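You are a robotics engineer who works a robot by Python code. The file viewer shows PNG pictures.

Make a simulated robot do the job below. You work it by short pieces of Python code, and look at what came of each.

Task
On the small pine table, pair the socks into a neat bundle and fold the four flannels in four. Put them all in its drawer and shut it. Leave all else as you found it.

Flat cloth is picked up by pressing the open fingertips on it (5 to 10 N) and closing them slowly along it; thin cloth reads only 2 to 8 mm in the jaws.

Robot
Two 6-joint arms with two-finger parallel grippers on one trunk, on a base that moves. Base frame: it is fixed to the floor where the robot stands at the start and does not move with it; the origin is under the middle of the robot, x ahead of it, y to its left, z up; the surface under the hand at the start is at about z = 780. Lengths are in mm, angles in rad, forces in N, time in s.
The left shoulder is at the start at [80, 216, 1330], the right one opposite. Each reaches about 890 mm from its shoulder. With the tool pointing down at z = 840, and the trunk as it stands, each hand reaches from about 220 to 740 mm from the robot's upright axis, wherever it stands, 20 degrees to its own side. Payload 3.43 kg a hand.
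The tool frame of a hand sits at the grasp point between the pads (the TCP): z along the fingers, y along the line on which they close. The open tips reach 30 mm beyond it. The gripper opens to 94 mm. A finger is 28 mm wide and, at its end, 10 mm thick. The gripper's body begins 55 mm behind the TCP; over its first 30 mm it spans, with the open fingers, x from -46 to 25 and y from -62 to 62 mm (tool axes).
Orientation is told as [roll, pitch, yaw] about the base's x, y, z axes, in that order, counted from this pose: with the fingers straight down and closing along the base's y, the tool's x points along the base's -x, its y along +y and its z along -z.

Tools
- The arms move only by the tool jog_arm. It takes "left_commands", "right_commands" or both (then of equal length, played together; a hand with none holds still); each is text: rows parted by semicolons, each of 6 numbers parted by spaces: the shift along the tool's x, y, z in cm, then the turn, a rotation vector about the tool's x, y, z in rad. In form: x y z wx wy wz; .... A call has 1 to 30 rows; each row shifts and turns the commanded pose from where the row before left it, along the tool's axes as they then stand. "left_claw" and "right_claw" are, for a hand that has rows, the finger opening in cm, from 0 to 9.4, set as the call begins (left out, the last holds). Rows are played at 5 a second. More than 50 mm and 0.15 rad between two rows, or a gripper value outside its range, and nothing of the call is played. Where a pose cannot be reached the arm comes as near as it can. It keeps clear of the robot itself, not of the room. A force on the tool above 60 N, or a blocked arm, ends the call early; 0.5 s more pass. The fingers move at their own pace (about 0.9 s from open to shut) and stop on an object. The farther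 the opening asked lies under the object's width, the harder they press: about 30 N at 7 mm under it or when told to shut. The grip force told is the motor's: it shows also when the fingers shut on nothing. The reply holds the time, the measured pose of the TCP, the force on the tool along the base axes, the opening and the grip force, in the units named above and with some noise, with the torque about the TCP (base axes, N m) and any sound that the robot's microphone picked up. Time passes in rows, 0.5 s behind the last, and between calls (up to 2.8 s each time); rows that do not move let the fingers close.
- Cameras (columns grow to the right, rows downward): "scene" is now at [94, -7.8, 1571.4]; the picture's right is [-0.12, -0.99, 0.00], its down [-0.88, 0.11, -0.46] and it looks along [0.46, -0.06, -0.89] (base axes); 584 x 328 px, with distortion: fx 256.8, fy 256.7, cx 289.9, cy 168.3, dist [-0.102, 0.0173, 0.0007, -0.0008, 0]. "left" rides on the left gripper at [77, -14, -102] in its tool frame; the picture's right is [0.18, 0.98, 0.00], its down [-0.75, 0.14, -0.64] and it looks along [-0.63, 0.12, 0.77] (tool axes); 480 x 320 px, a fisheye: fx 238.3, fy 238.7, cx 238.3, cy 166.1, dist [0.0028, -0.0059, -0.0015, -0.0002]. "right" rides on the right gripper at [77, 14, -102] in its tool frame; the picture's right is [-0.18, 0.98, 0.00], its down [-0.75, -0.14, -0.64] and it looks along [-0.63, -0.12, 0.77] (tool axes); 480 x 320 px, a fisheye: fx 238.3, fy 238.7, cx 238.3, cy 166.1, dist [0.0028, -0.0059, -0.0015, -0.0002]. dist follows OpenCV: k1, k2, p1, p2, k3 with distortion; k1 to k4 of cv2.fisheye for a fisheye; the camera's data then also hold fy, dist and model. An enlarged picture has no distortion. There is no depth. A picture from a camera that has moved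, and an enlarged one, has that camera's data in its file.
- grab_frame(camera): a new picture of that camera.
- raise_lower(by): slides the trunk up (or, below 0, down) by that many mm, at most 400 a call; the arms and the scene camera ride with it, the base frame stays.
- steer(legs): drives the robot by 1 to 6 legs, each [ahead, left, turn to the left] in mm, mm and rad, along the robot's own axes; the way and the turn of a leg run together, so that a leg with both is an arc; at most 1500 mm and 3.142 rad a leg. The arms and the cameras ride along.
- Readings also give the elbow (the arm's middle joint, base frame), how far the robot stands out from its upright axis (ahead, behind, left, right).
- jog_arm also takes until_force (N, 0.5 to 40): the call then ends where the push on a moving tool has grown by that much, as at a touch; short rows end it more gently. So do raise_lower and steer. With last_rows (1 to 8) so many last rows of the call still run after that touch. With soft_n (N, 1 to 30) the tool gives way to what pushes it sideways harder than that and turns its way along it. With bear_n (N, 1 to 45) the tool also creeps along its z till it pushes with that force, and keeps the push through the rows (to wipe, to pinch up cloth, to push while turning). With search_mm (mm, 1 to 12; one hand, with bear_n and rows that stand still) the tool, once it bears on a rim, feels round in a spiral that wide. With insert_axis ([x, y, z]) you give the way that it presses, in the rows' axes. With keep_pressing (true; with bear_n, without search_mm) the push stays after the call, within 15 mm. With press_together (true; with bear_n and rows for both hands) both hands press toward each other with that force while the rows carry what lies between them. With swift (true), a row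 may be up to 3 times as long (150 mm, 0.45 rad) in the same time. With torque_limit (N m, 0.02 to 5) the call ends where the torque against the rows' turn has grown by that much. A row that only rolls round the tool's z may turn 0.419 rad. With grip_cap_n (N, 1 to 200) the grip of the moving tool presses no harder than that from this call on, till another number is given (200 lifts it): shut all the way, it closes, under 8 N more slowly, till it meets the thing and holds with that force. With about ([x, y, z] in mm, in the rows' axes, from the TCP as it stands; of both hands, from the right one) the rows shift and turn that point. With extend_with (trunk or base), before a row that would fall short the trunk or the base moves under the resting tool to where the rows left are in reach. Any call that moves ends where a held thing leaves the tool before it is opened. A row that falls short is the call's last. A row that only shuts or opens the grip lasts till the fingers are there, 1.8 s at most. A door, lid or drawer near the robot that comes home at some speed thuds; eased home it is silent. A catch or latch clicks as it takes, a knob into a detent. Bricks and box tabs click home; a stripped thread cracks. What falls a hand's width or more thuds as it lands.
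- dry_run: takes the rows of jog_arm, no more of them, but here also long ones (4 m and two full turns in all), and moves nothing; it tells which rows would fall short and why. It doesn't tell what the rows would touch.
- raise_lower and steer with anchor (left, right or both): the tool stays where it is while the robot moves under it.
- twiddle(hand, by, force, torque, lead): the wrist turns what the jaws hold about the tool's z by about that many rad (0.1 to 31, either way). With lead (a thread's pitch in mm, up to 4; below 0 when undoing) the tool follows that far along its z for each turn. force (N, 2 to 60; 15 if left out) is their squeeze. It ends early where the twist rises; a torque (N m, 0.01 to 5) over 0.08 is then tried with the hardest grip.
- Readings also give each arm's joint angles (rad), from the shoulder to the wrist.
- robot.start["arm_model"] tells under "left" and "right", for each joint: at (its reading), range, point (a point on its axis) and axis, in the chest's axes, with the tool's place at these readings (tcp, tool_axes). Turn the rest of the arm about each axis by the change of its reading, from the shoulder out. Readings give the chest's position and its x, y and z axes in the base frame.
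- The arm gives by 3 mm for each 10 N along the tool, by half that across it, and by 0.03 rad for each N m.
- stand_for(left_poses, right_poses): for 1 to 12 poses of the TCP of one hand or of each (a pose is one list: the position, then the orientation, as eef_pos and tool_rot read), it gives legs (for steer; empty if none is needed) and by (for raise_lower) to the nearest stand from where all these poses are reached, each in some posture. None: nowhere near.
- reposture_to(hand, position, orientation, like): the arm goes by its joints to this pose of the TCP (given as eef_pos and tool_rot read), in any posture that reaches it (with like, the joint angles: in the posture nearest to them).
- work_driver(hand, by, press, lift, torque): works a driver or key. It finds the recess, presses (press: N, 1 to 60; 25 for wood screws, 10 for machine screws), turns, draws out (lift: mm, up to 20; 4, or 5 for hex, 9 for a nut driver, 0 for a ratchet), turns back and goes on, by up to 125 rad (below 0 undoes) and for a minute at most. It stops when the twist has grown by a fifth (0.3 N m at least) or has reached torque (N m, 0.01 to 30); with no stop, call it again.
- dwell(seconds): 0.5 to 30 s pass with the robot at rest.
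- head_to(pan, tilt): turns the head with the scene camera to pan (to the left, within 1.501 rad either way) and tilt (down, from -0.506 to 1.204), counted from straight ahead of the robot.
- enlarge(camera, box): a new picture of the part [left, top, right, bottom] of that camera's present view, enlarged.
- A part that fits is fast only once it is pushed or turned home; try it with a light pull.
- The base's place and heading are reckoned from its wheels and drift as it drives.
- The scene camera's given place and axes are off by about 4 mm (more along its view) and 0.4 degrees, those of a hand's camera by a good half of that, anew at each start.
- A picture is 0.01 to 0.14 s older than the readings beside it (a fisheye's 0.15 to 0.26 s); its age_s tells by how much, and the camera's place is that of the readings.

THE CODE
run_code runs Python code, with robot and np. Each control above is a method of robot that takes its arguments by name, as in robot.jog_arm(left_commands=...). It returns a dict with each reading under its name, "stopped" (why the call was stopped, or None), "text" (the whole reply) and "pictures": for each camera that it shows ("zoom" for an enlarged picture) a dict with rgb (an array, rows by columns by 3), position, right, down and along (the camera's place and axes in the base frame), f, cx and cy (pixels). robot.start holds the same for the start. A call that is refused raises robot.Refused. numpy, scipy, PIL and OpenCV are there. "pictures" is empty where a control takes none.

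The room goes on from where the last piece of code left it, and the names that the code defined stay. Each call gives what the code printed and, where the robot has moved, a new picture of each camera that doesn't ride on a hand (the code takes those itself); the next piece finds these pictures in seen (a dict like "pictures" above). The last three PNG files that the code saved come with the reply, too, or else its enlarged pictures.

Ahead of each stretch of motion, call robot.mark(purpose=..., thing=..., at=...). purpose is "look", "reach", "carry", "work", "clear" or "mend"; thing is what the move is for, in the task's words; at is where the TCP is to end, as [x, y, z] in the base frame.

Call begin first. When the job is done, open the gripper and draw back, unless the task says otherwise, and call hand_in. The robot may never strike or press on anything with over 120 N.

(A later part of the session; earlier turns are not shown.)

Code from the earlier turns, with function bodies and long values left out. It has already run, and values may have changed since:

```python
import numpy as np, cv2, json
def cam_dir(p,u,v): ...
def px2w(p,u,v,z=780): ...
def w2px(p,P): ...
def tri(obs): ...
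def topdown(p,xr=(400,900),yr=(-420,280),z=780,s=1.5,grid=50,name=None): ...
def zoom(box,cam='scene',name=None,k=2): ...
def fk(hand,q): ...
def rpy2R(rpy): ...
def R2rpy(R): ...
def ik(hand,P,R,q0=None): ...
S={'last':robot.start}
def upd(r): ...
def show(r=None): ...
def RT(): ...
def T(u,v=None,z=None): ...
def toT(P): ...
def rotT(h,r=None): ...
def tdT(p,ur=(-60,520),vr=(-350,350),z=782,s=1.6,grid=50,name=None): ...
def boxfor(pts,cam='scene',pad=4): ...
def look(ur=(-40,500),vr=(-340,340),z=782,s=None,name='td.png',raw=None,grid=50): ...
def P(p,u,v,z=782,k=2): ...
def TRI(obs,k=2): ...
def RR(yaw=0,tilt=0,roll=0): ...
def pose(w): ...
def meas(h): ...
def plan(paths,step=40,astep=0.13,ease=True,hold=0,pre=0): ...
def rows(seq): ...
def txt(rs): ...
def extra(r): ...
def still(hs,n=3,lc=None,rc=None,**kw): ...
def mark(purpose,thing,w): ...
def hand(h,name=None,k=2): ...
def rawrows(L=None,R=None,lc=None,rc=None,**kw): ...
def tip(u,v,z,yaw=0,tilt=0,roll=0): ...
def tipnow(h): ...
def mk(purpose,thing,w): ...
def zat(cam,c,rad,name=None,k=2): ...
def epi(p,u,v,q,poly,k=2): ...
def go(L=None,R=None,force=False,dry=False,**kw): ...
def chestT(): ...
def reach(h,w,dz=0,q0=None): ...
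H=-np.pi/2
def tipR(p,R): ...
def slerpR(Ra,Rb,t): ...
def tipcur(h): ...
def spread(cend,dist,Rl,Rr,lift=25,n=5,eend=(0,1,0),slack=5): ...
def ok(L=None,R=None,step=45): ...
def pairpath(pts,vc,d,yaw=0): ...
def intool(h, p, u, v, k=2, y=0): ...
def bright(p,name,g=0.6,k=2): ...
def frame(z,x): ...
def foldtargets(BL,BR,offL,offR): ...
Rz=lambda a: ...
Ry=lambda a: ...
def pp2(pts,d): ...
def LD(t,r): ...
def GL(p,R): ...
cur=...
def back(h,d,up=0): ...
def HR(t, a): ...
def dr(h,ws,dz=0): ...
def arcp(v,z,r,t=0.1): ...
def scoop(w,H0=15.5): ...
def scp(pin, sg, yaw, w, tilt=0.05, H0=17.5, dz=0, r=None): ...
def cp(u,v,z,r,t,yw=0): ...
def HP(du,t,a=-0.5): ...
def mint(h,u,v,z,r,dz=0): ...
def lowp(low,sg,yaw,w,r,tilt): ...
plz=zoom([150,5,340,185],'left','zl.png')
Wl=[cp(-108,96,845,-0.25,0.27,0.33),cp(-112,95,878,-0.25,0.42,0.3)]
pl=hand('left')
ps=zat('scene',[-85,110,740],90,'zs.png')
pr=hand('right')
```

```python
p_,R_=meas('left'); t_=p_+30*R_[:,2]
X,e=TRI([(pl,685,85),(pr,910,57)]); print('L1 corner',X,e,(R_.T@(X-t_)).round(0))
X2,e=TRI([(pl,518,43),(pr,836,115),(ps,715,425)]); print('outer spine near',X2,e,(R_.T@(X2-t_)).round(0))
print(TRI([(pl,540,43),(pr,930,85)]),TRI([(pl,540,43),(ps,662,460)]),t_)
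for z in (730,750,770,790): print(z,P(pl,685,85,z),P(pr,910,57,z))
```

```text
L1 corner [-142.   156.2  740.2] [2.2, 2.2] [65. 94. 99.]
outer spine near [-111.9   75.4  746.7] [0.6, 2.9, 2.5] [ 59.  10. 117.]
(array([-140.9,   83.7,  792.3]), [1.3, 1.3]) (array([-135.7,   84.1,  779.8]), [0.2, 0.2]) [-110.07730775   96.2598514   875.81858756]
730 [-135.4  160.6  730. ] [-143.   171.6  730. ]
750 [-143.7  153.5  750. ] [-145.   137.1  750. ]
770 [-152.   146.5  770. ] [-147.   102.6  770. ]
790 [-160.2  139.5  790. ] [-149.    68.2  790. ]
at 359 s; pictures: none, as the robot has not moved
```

```python
Wl=[cp(-110,94,850,-0.25,0.37,0.3),cp(-108,92,826,-0.26,0.3,0.32),cp(-100,89,803,-0.3,0.18,0.34),cp(-90,86,783,-0.34,0.06,0.34),cp(-86,92,770,-0.36,0.01,0.32),cp(-85,106,756,-0.38,0,0.26)]
mk('carry','purple flannel',cp(-80,147,702,-0.48,0))
go(Wl,None,step=16,astep=0.08,hold=1)
pl=hand('left'); ps=zat('scene',[-85,110,720],90,'zs.png'); bright(ps,'zs.png',0.6); plz=zoom([170,5,380,195],'left','zl.png'); bright(plz,'zl.png',0.5)
```

```text
t 360.9 stopped None
  left uvz [-86.9 118.4 781.2] rot [-0.374  0.009  0.262] F [-0.6, 0.2, 0.2] open 9.0 gf 24.6
  right uvz [ -81.6 -108.3  795.7] rot [ 0.199 -0.021  0.04 ] F [-1.0, -0.2, 1.2] open 54.4 gf 0.0
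  chest [27.4, -36.5, 1270.9] base [25.4, -34.1, -0.117]
  >> left joints allow a turn about the tool's z of: [3.316, -2.618]
at 361 s; pictures: scene, left.png, zs.png, zl.png
```

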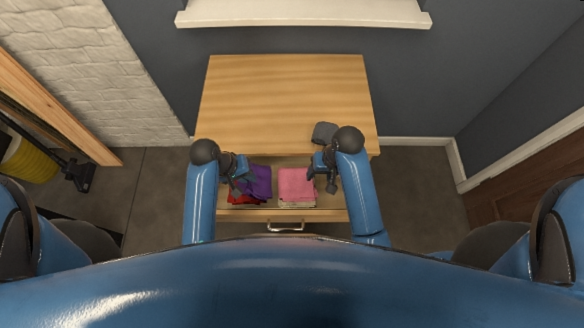

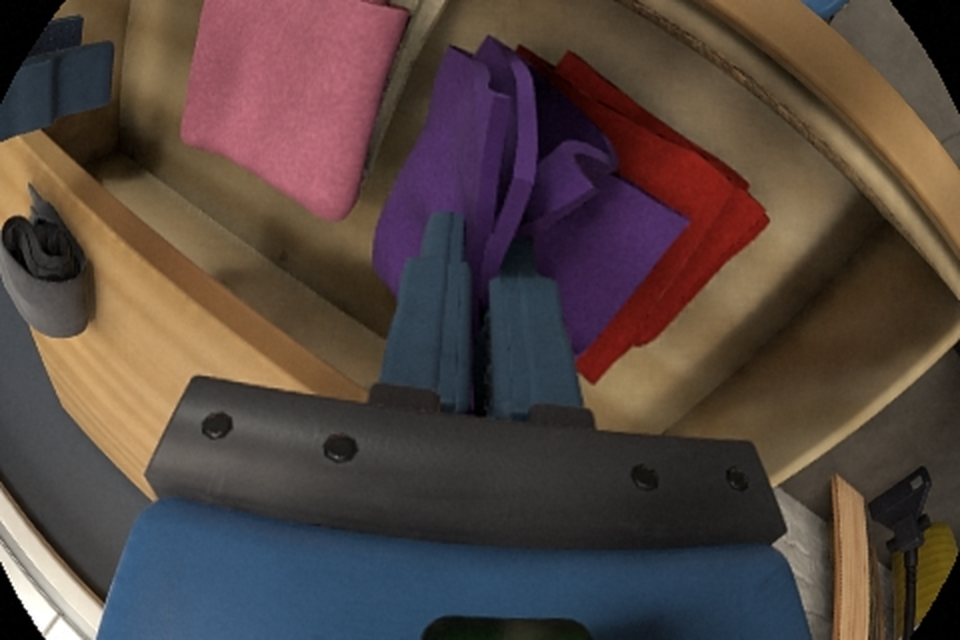

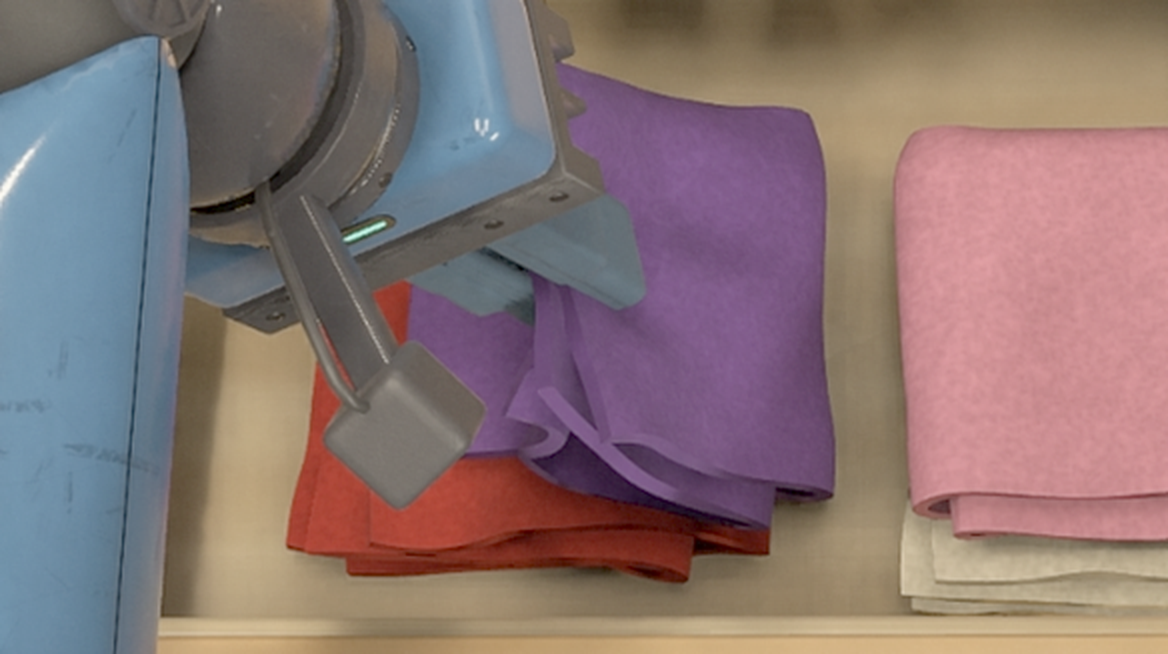

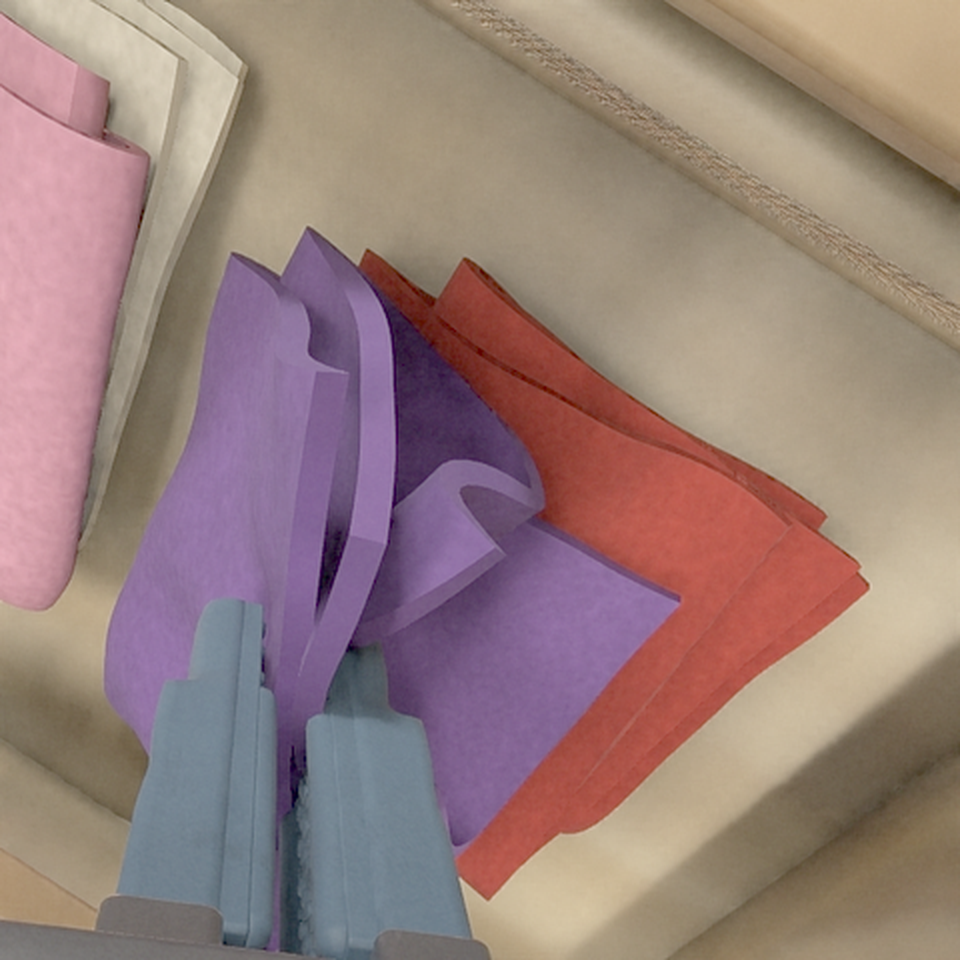

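```python
print('L1 corner',P(pl,690,219,694),'edge',P(pl,575,355,702),P(ps,408,330,697),'near edge',P(pl,612,176,694),P(ps,470,455,694))
print('outer spine',TRI([(ps,833,495),(pl,449,46)]),'inner',TRI([(ps,768,527),(pl,489,36)]),'far',TRI([(ps,822,140),(pl,375,245)]),P(ps,826,300,705))
print('L2 corner',TRI([(ps,507,413),(pl,597,191)]),'L3',TRI([(ps,545,388),(pl,522,180)]),'L4',TRI([(ps,605,440),(pl,502,95)]),tipnow('left'))
```

```text
L1 corner [-118.7  168.   694. ] edge [-35.9 166.1 702. ] [-76.9 167.3 697. ] near edge [-114.1  132.3  694. ] [-112.8  147.6  694. ]
outer spine (array([-124.9,   46.8,  691.6]), [1.1, 1.1]) inner (array([-137.8,   63.7,  702.6]), [1.6, 1.6]) far (array([-16.7,  52.3, 692.2]), [0.6, 0.6]) [-71.   49.1 705. ]
L2 corner (array([-121.8,  127.9,  750.6]), [1.7, 1.7]) L3 (array([-126.9,  112. ,  786.2]), [1.1, 1.1]) L4 (array([-139.1,   97.6,  780.6]), [1.6, 1.6]) [-84.3 107.7 753.3]
at 361 s; pictures: none, as the robot has not moved
```

```python
Wl=[cp(-81,122,738,-0.42,0,0.15),cp(-76,135,719,-0.47,0,0.04),cp(-72,141,704,-0.5,0,-0.04)]
go(Wl,None,step=14,astep=0.08,hold=2)
print(tipnow('left'),S['last']['left_mean force'])
pl=hand('left'); ps=zat('scene',[-85,110,710],90,'zs.png'); bright(ps,'zs.png',0.6); plz=zoom([130,5,340,195],'left','zl.png'); bright(plz,'zl.png',0.5)
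```

```text
t 362.7 stopped None
  left uvz [-71.  156.4 727.6] rot [-0.499  0.003 -0.038] F [-0.9, 0.1, 2.5] open 9.0 gf 23.7
  right uvz [ -81.7 -108.3  795.7] rot [ 0.199 -0.021  0.04 ] F [-1.0, -0.3, 1.4] open 54.4 gf 0.0
  chest [27.3, -36.5, 1270.9] base [25.4, -34.1, -0.117]
  >> left joints allow a turn about the tool's z of: [2.793, -2.967]
[-71.7 142.  701.3] [-0.61, 0.28, 1.85]
at 363 s; pictures: scene, left.png, zs.png, zl.png
```

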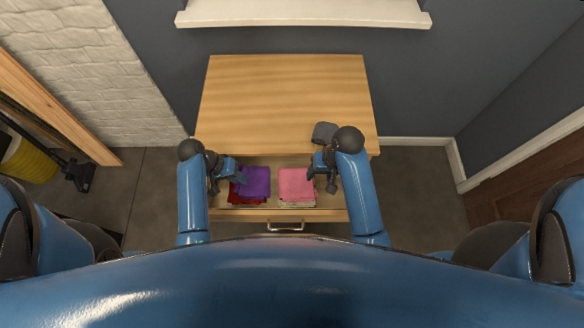

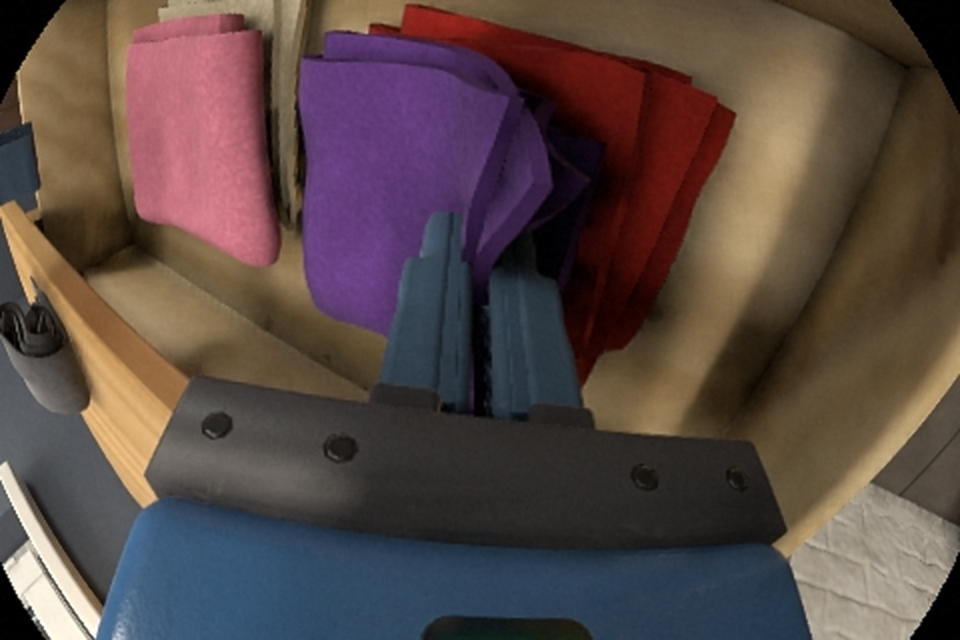

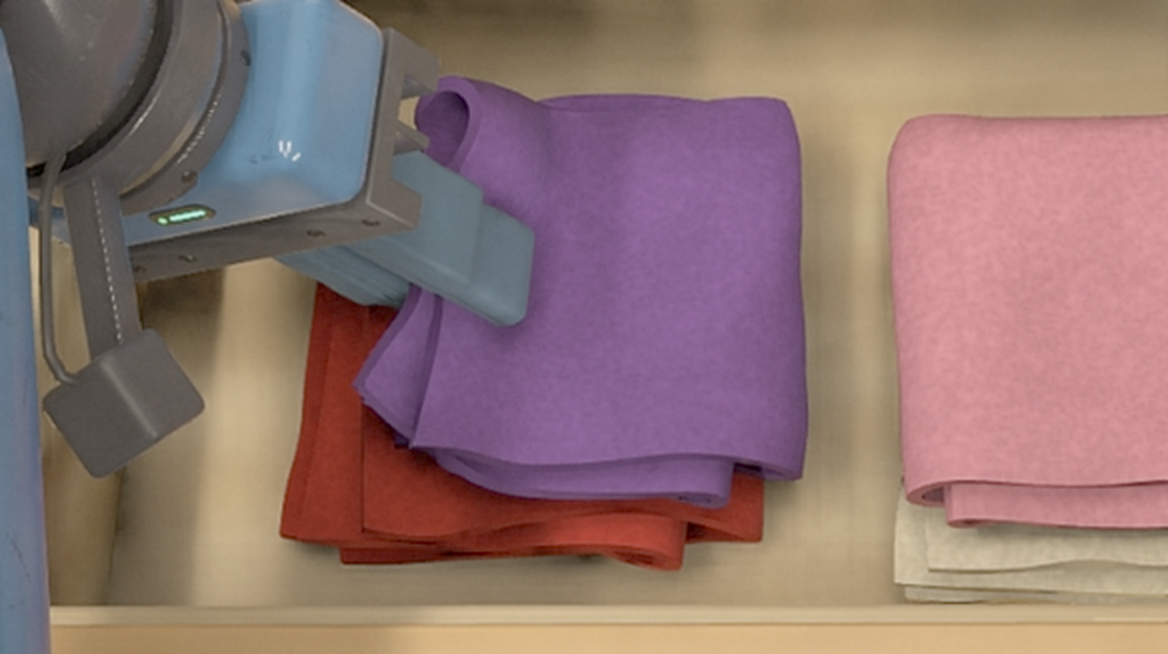

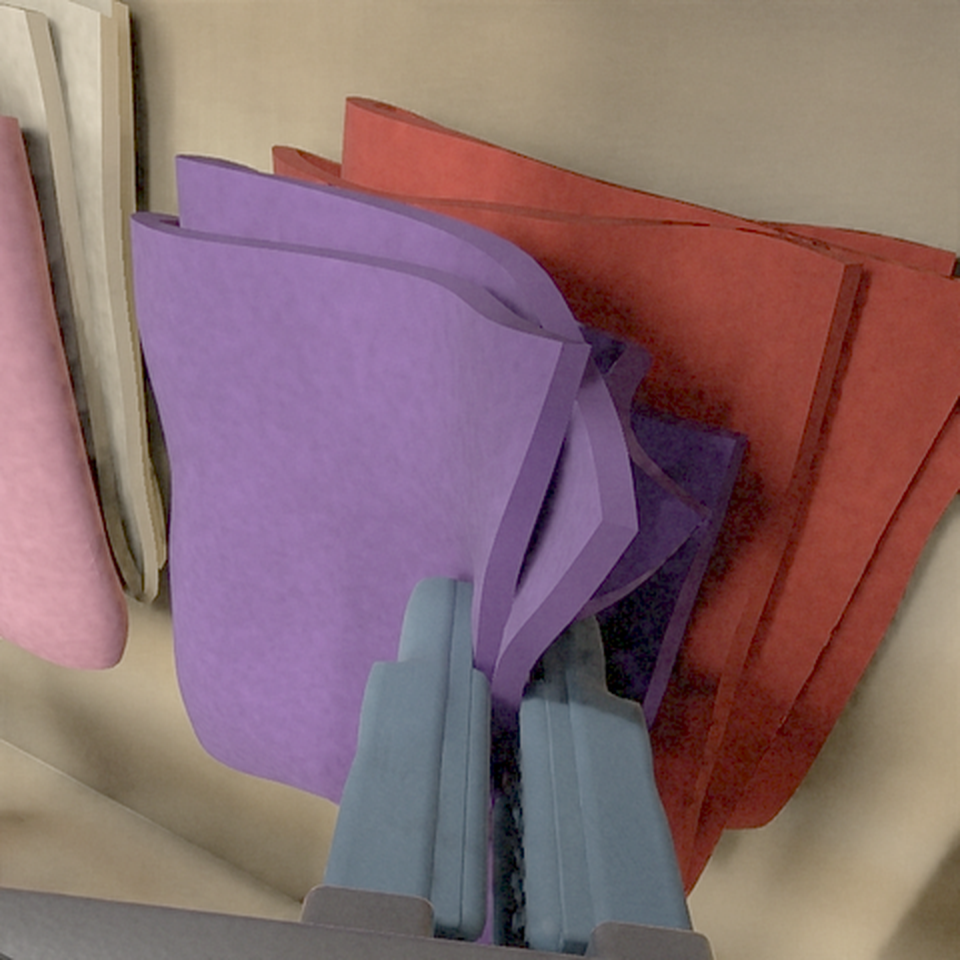

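```python
pinD=np.array([-72,137.5,706.])
mk('clear','purple flannel',scp(pinD,-1,-0.04,50,r=0.2,dz=60))
go([scp(pinD,-1,-0.04,26,tilt=0,r=0.38)],None,lc=26,step=20,astep=0.145,quiet=True)
go([scp(pinD+[0,0,1],-1,-0.04,54,tilt=0,r=0.18)],None,lc=54,step=20,astep=0.145)
pa=hand('left','a.png')
go([scp(pinD+[0,3,0],-1,-0.04,54,tilt=0,r=0.18,dz=25),scp(pinD+[-8,20,0],-1,-0.04,54,tilt=0.05,r=0.18,dz=70)],None,step=28)
pl=hand('left'); ps=zat('scene',[-85,110,710],90,'zs.png'); bright(ps,'zs.png',0.6)
```

```text
t 364.4 stopped None
  left uvz [-70.2 171.1 728.9] rot [-0.185  0.007 -0.04 ] F [-1.1, 1.3, 2.3] open 54.0 gf 0.1
  right uvz [ -81.6 -108.2  795.8] rot [ 0.199 -0.021  0.04 ] F [-0.9, -0.3, 1.3] open 54.4 gf 0.0
  chest [27.4, -36.3, 1270.9] base [25.4, -34.1, -0.117]
  >> left joints allow a turn about the tool's z of: [2.967, -2.967]
t 365.6 stopped None
  left uvz [-79.5 190.8 797.4] rot [-0.185 -0.038 -0.04 ] F [-0.1, 1.2, 0.4] open 54.0 gf 0.1
  right uvz [ -81.7 -108.3  795.8] rot [ 0.199 -0.021  0.04 ] F [-0.8, -0.4, 1.4] open 54.4 gf 0.2
  chest [27.3, -36.4, 1270.8] base [25.4, -34.1, -0.117]
  >> left joints allow a turn about the tool's z of: [2.967, -2.967]
at 366 s; pictures: scene, a.png, left.png, zs.png
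```

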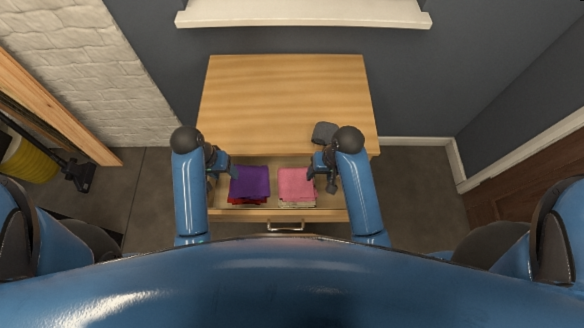

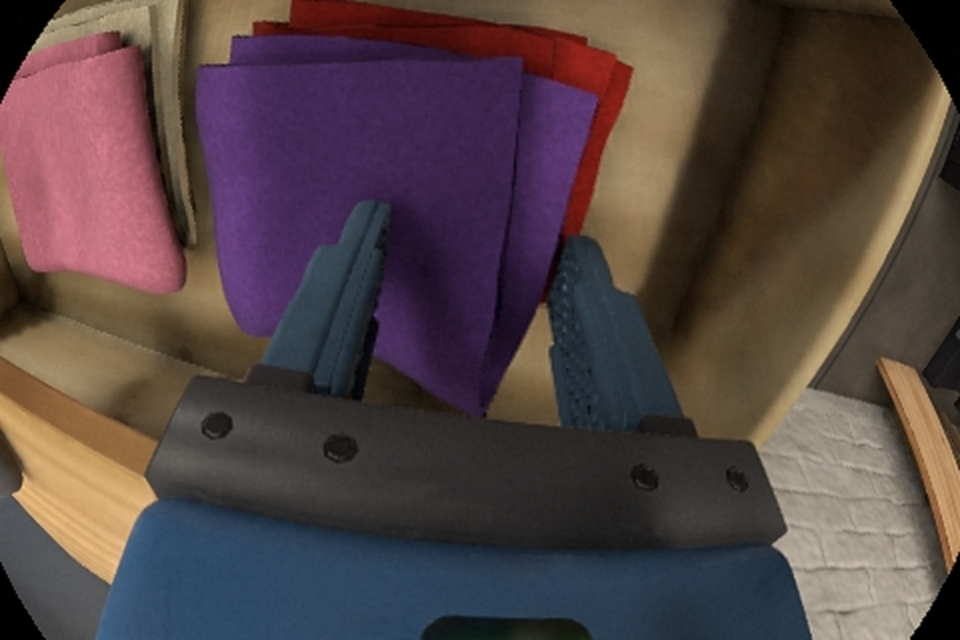

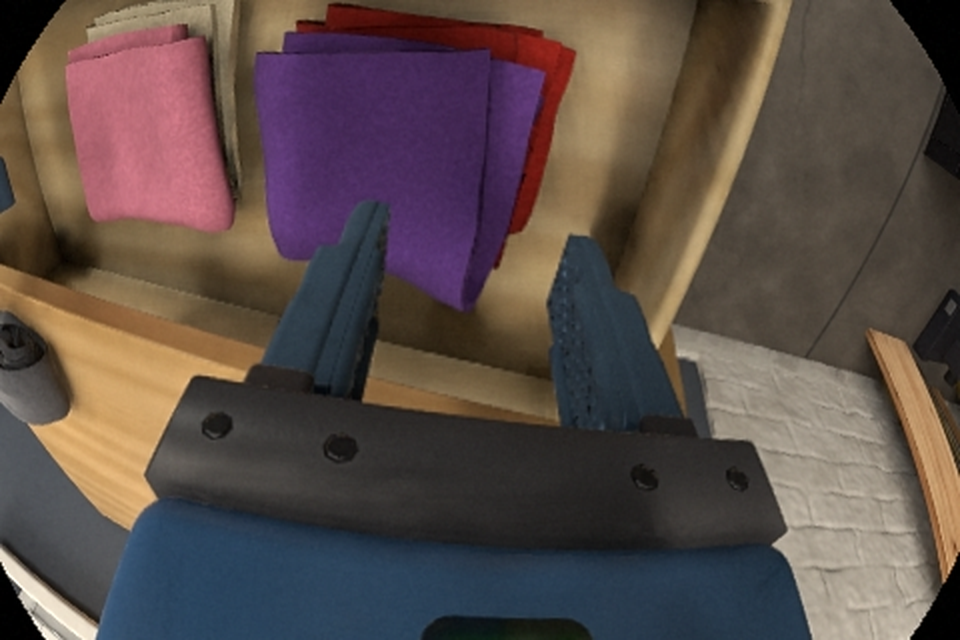

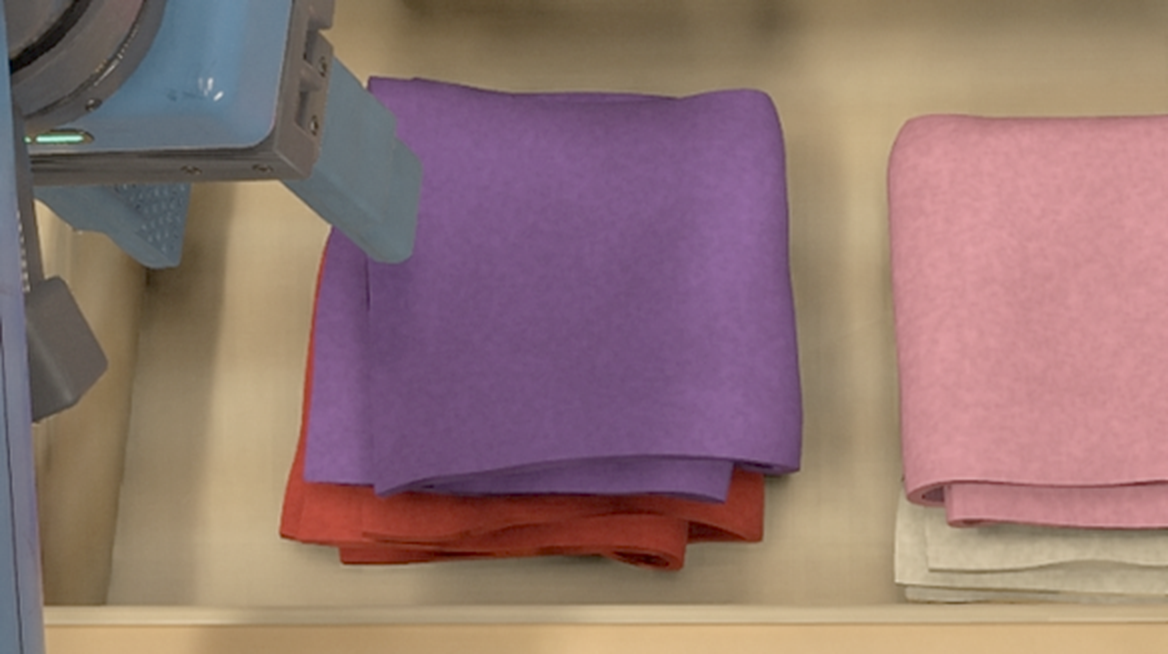

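```python
pr=hand('right')
print('purple far-left',TRI([(pl,468,308),(ps,370,78)]),'near spine',TRI([(pl,256,53),(ps,798,462)]),'L4',TRI([(pl,490,50),(ps,378,490)]),'L3',TRI([(pl,545,70),(ps,306,478)]))
pss=zat('scene',[64,-135,800],60,'zs.png'); bright(pss,'zs.png',0.55); plz=zoom([0,145,70,225],'left','zl.png'); bright(plz,'zl.png',0.55)
```

```text
purple far-left (array([ -8. , 179.6, 707.9]), [0.9, 0.9]) near spine (array([-120.8,   54.9,  694.3]), [2.3, 2.3]) L4 (array([-132.2,  169. ,  704.7]), [2.7, 2.7]) L3 (array([-127.1,  190.9,  698.4]), [3.1, 3.1])
at 366 s; pictures: right.png, zs.png, zl.png
```

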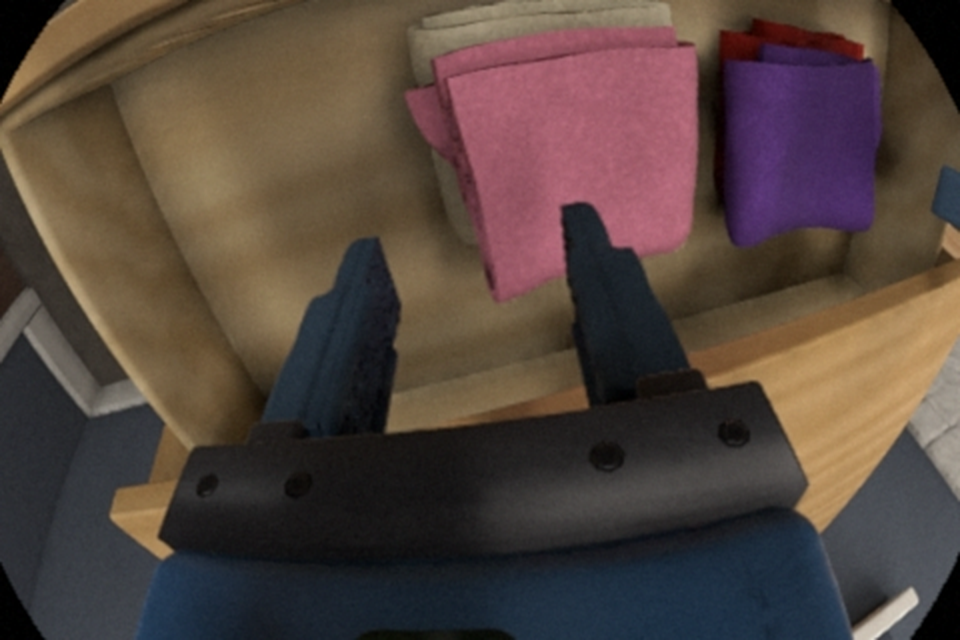

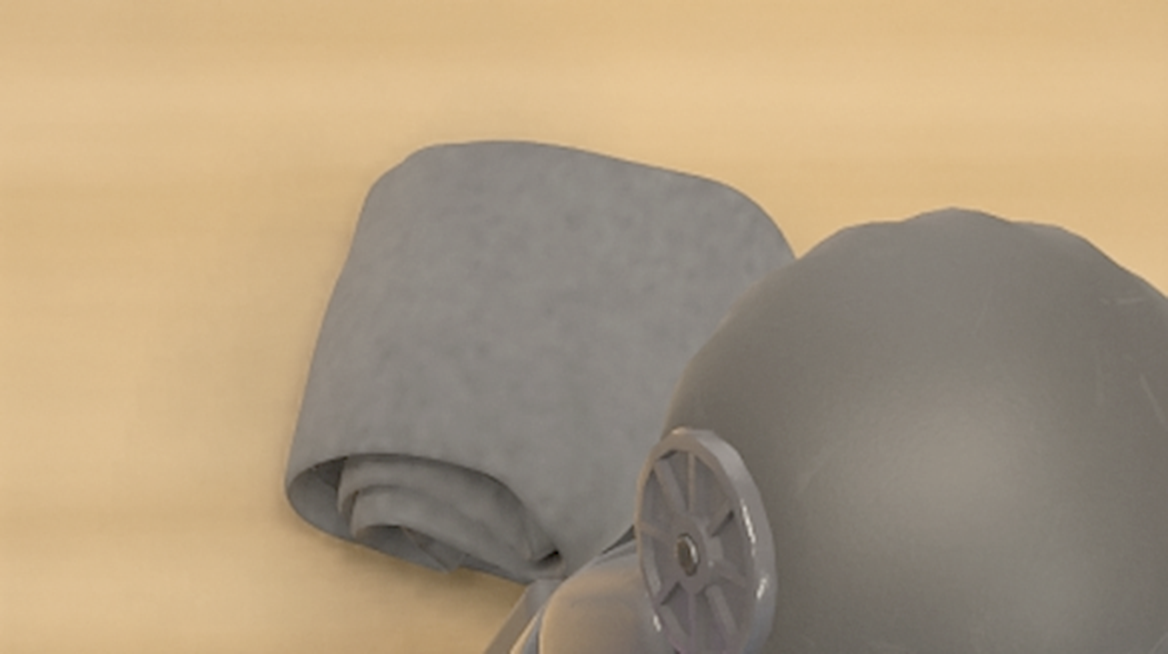

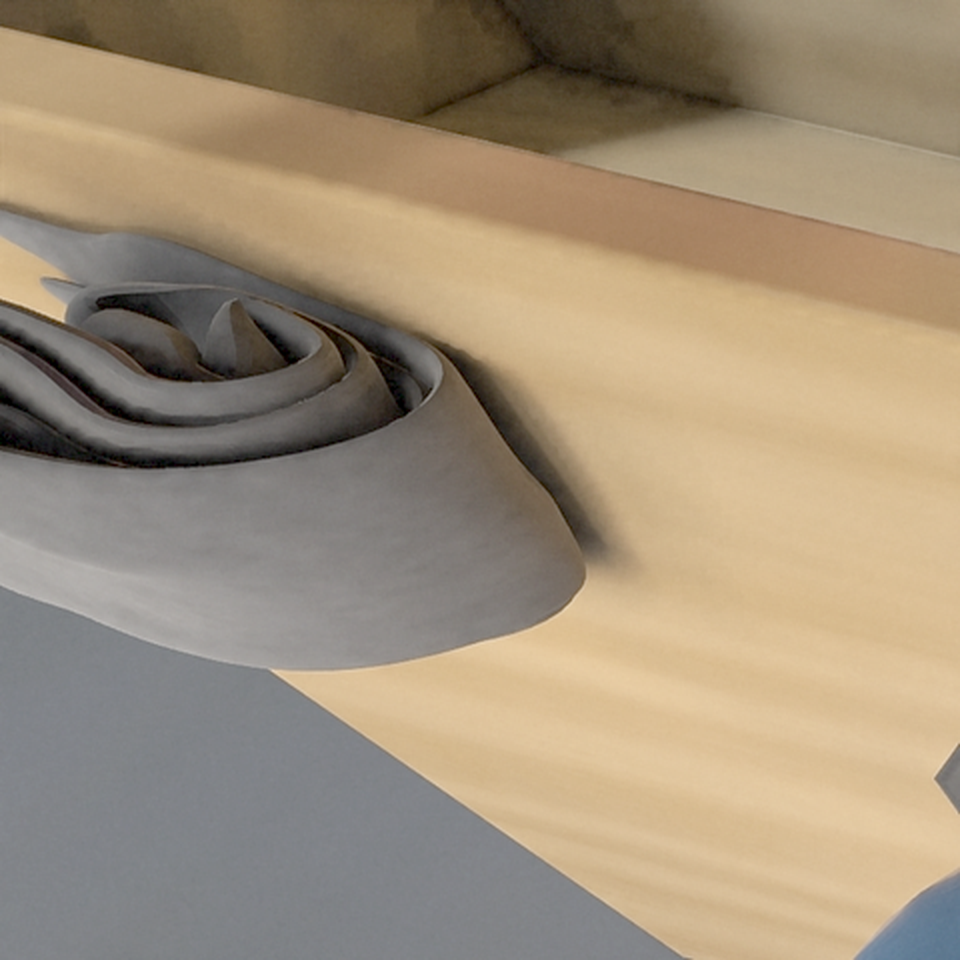

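```python
def ec(pin,w,t,yaw=0):
    R=Rz(yaw)@RR(H,0,t); y=Rz(yaw)@np.array([np.cos(t),0,np.sin(t)])
    return tipR(np.array(pin,float)-w/2*y,R)
print(RR(H,0,0.55).round(2))
print('bundle',P(pss,287,490,800),P(pss,372,188,805),P(pss,430,145,815),P(pss,720,182,805),P(pss,545,582,790),P(pss,450,572,785),P(pss,430,452,818))
hov=ec([58,-125,858],90,0.55)
R0_=cur('right')[1]
Wr=[tipR([-84,-108,800],slerpR(R0_,hov[1],0.25)),tipR([-50,-118,835],slerpR(R0_,hov[1],0.7)),hov]
print(dr('right',Wr+[ec([58,-125,800],90,0.55),ec([5,-125,800],90,0.55),ec([5,-125,800],22,0.9),ec([-30,-140,820],22,0.9),ec([-70,-178,790],22,0.8),ec([-70,-178,720],22,0.7),ec([-35,-178,678],22,0.7)]))
```

```text
[[-0.    0.85  0.52]
 [ 1.    0.    0.  ]
 [ 0.    0.52 -0.85]]
bundle [ 32.1 -79.8 800. ] [ 93.1 -97.2 805. ] [  95.6 -107.   815. ] [  94.3 -161.3  805. ] [  18.8 -126.6  790. ] [  23.7 -110.3  785. ] [  29.2 -103.5  818. ]
every row is in reach
at 366 s; pictures: scene
```

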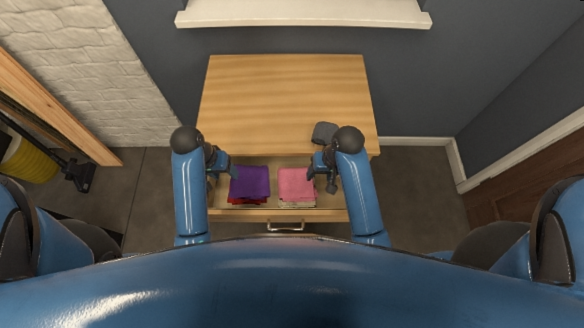

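```python
mk('reach','sock bundle',ec([58,-125,802],90,0.55))
go(None,Wr,rc=90,step=35)
pr=hand('right'); bright(pr,'right.png',0.7); prz=zoom([170,40,400,270],'right','zr.png'); bright(prz,'zr.png',0.55); pss=zat('scene',[64,-135,800],60,'zs.png'); bright(pss,'zs.png',0.55)
```

```text
t 368.8 stopped None
  left uvz [-79.1 190.9 797.8] rot [-0.183 -0.038 -0.04 ] F [-0.7, 0.7, 1.2] open 54.0 gf 0.1
  right uvz [   4.3 -124.1  859.8] rot [ 0.545 -0.002 -1.571] F [-0.6, 0.4, 3.3] open 90.4 gf 0.1
  chest [27.4, -36.5, 1270.9] base [25.4, -34.1, -0.117]
  >> right joints allow a turn about the tool's z of: [1.047, -4.887]
at 369 s; pictures: scene, right.png, zr.png, zs.png
```

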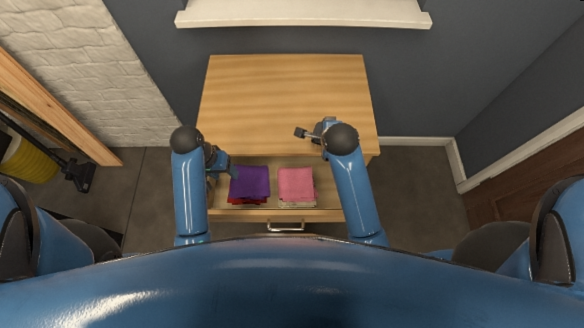

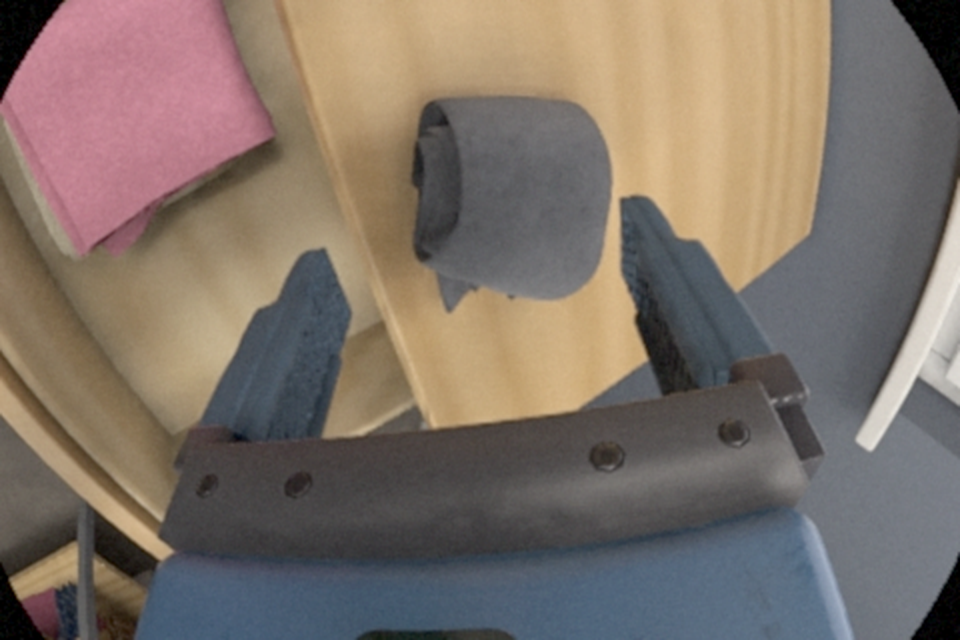

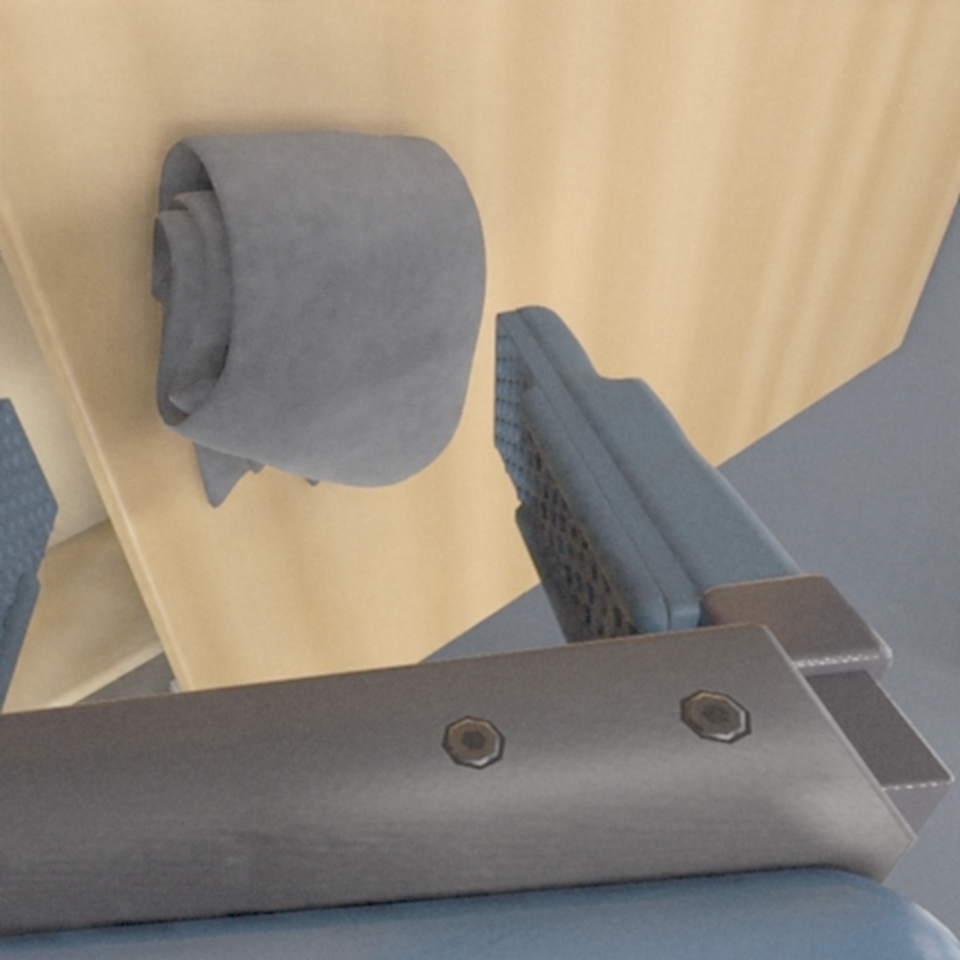

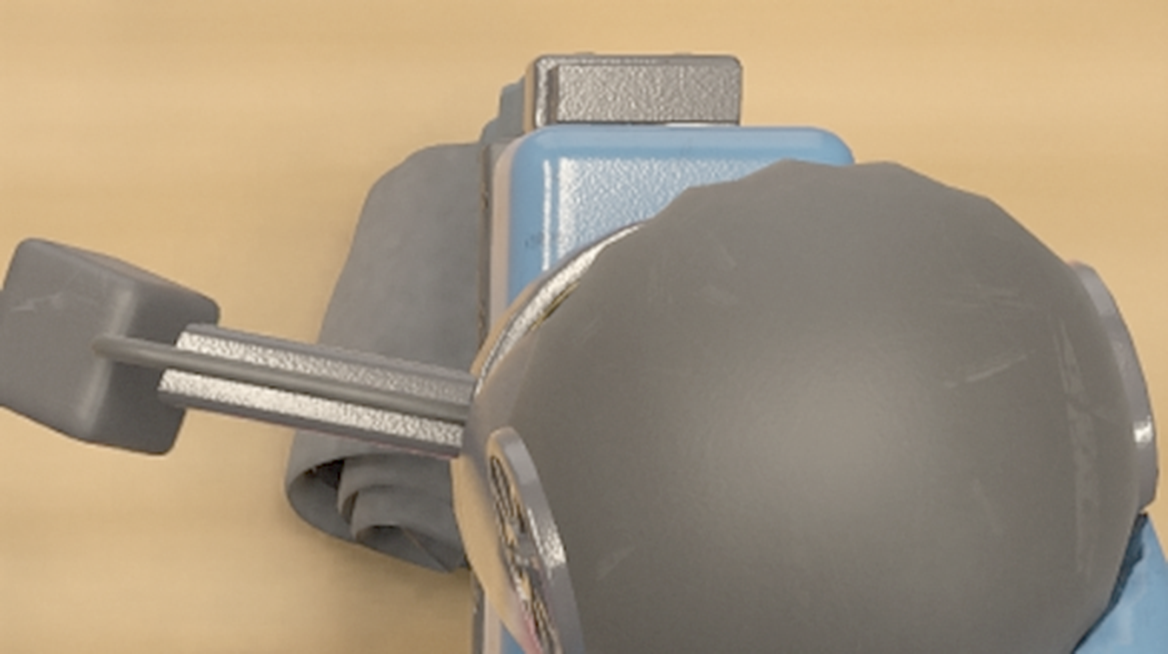

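```python
print('table edge',P(prz,5,205,780),P(prz,100,470,780),P(prz,180,680,780),'outer',P(prz,0,250,770),P(prz,160,650,770))
print('spine near',TRI([(prz,180,142),(pss,289,478)]),'inner',TRI([(prz,160,212),(pss,355,530)]),'inner low',TRI([(prz,155,298),(pss,450,572)]))
for nm,q,z in [('spine far',(425,138),800),('far',(485,260),808),('far right',(440,455),800),('right',(380,486),800),('near right',(175,425),790),('top near',(232,290),818),('toe',(215,505),782),('toe edge',(195,450),782)]: print(nm,P(prz,*q,z))
```

```text
table edge [ -1.7 -85.8 780. ] [  -3.3 -154.7  780. ] [  -3.8 -244.1  780. ] outer [ -4.5 -96.5 770. ] [  -4.7 -236.6  770. ]
spine near (array([ 28.4, -79.1, 809.9]), [0.4, 0.4]) inner (array([ 24.3, -92. , 799.7]), [0.3, 0.3]) inner low (array([  18.8, -109.6,  795.6]), [1.1, 1.1])
spine far [ 95.8 -97.3 800. ]
far [ 107.8 -129.7  808. ]
far right [  97.1 -191.3  800. ]
right [  72.8 -190.6  800. ]
near right [  17.5 -145.9  790. ]
top near [  28.6 -106.2  818. ]
toe [  25.  -181.6  782. ]
toe edge [  23.7 -160.8  782. ]
at 369 s; pictures: none, as the robot has not moved
```

```python
go(None,[ec([60,-126,822],90,0.55),ec([60,-126,803],90,0.55)],step=16,hold=2)
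print(S['last']['right_mean force'], tipnow('right'))
pr=hand('right'); bright(pr,'right.png',0.7); plz=zoom([0,130,90,225],'left','zl.png'); bright(plz,'zl.png',0.55)
```

```text
t 370.2 stopped None
  left uvz [-79.2 191.  797.8] rot [-0.183 -0.038 -0.04 ] F [-0.7, 0.8, 1.2] open 54.0 gf 0.1
  right uvz [   5.4 -125.3  804.7] rot [ 0.548 -0.002 -1.569] F [1.7, -1.2, 2.4] open 90.4 gf 0.5
  chest [27.2, -36.4, 1270.9] base [25.4, -34.1, -0.117]
  >> right joints allow a turn about the tool's z of: [1.047, -4.887]
[1.38, -1.26, 2.29] [  21.  -125.4  779.1]
at 370 s; pictures: scene, right.png, zl.png
```

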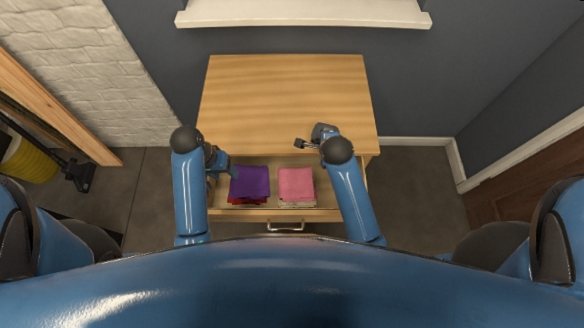

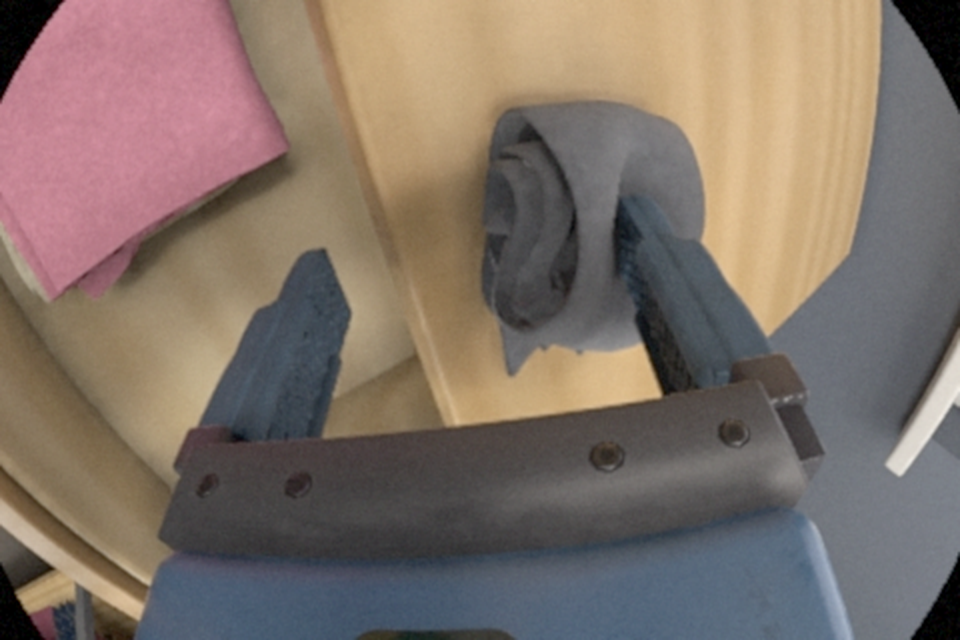

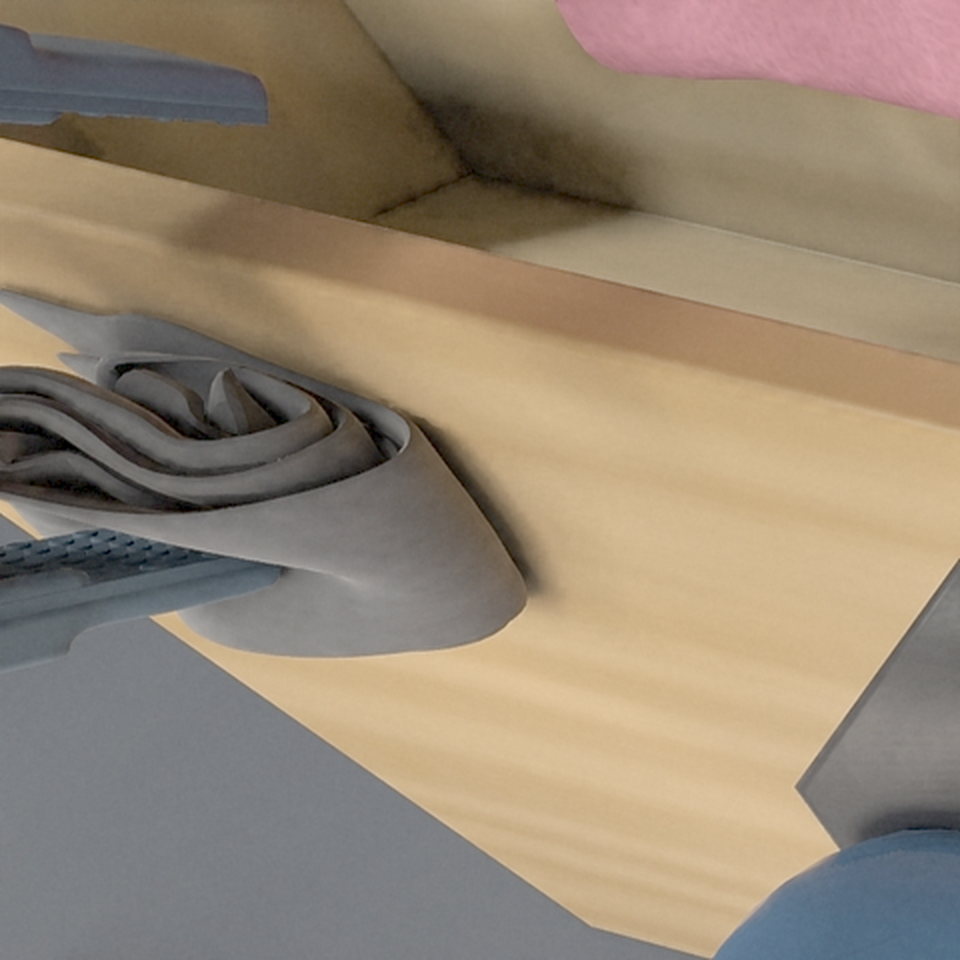

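```python
mk('carry','sock bundle',ec([3,-126,801],90,0.7))
go(None,[ec([52,-126,801],90,0.56),ec([24,-126,801],90,0.63)],step=10,hold=1)
pr=hand('right'); bright(pr,'right.png',0.7); plz=zoom([0,120,90,215],'left','zl.png'); bright(plz,'zl.png',0.55)
```

```text
t 371.9 stopped None
  left uvz [-79.  191.  797.7] rot [-0.183 -0.038 -0.04 ] F [-0.7, 0.7, 1.2] open 54.0 gf 0.1
  right uvz [ -30.4 -125.3  798.5] rot [ 0.63   0.    -1.567] F [0.9, -2.2, 4.9] open 90.7 gf 1.3
  chest [27.5, -36.3, 1270.9] base [25.4, -34.1, -0.117]
  >> right joints allow a turn about the tool's z of: [1.047, -4.887]
at 372 s; pictures: scene, right.png, zl.png
```

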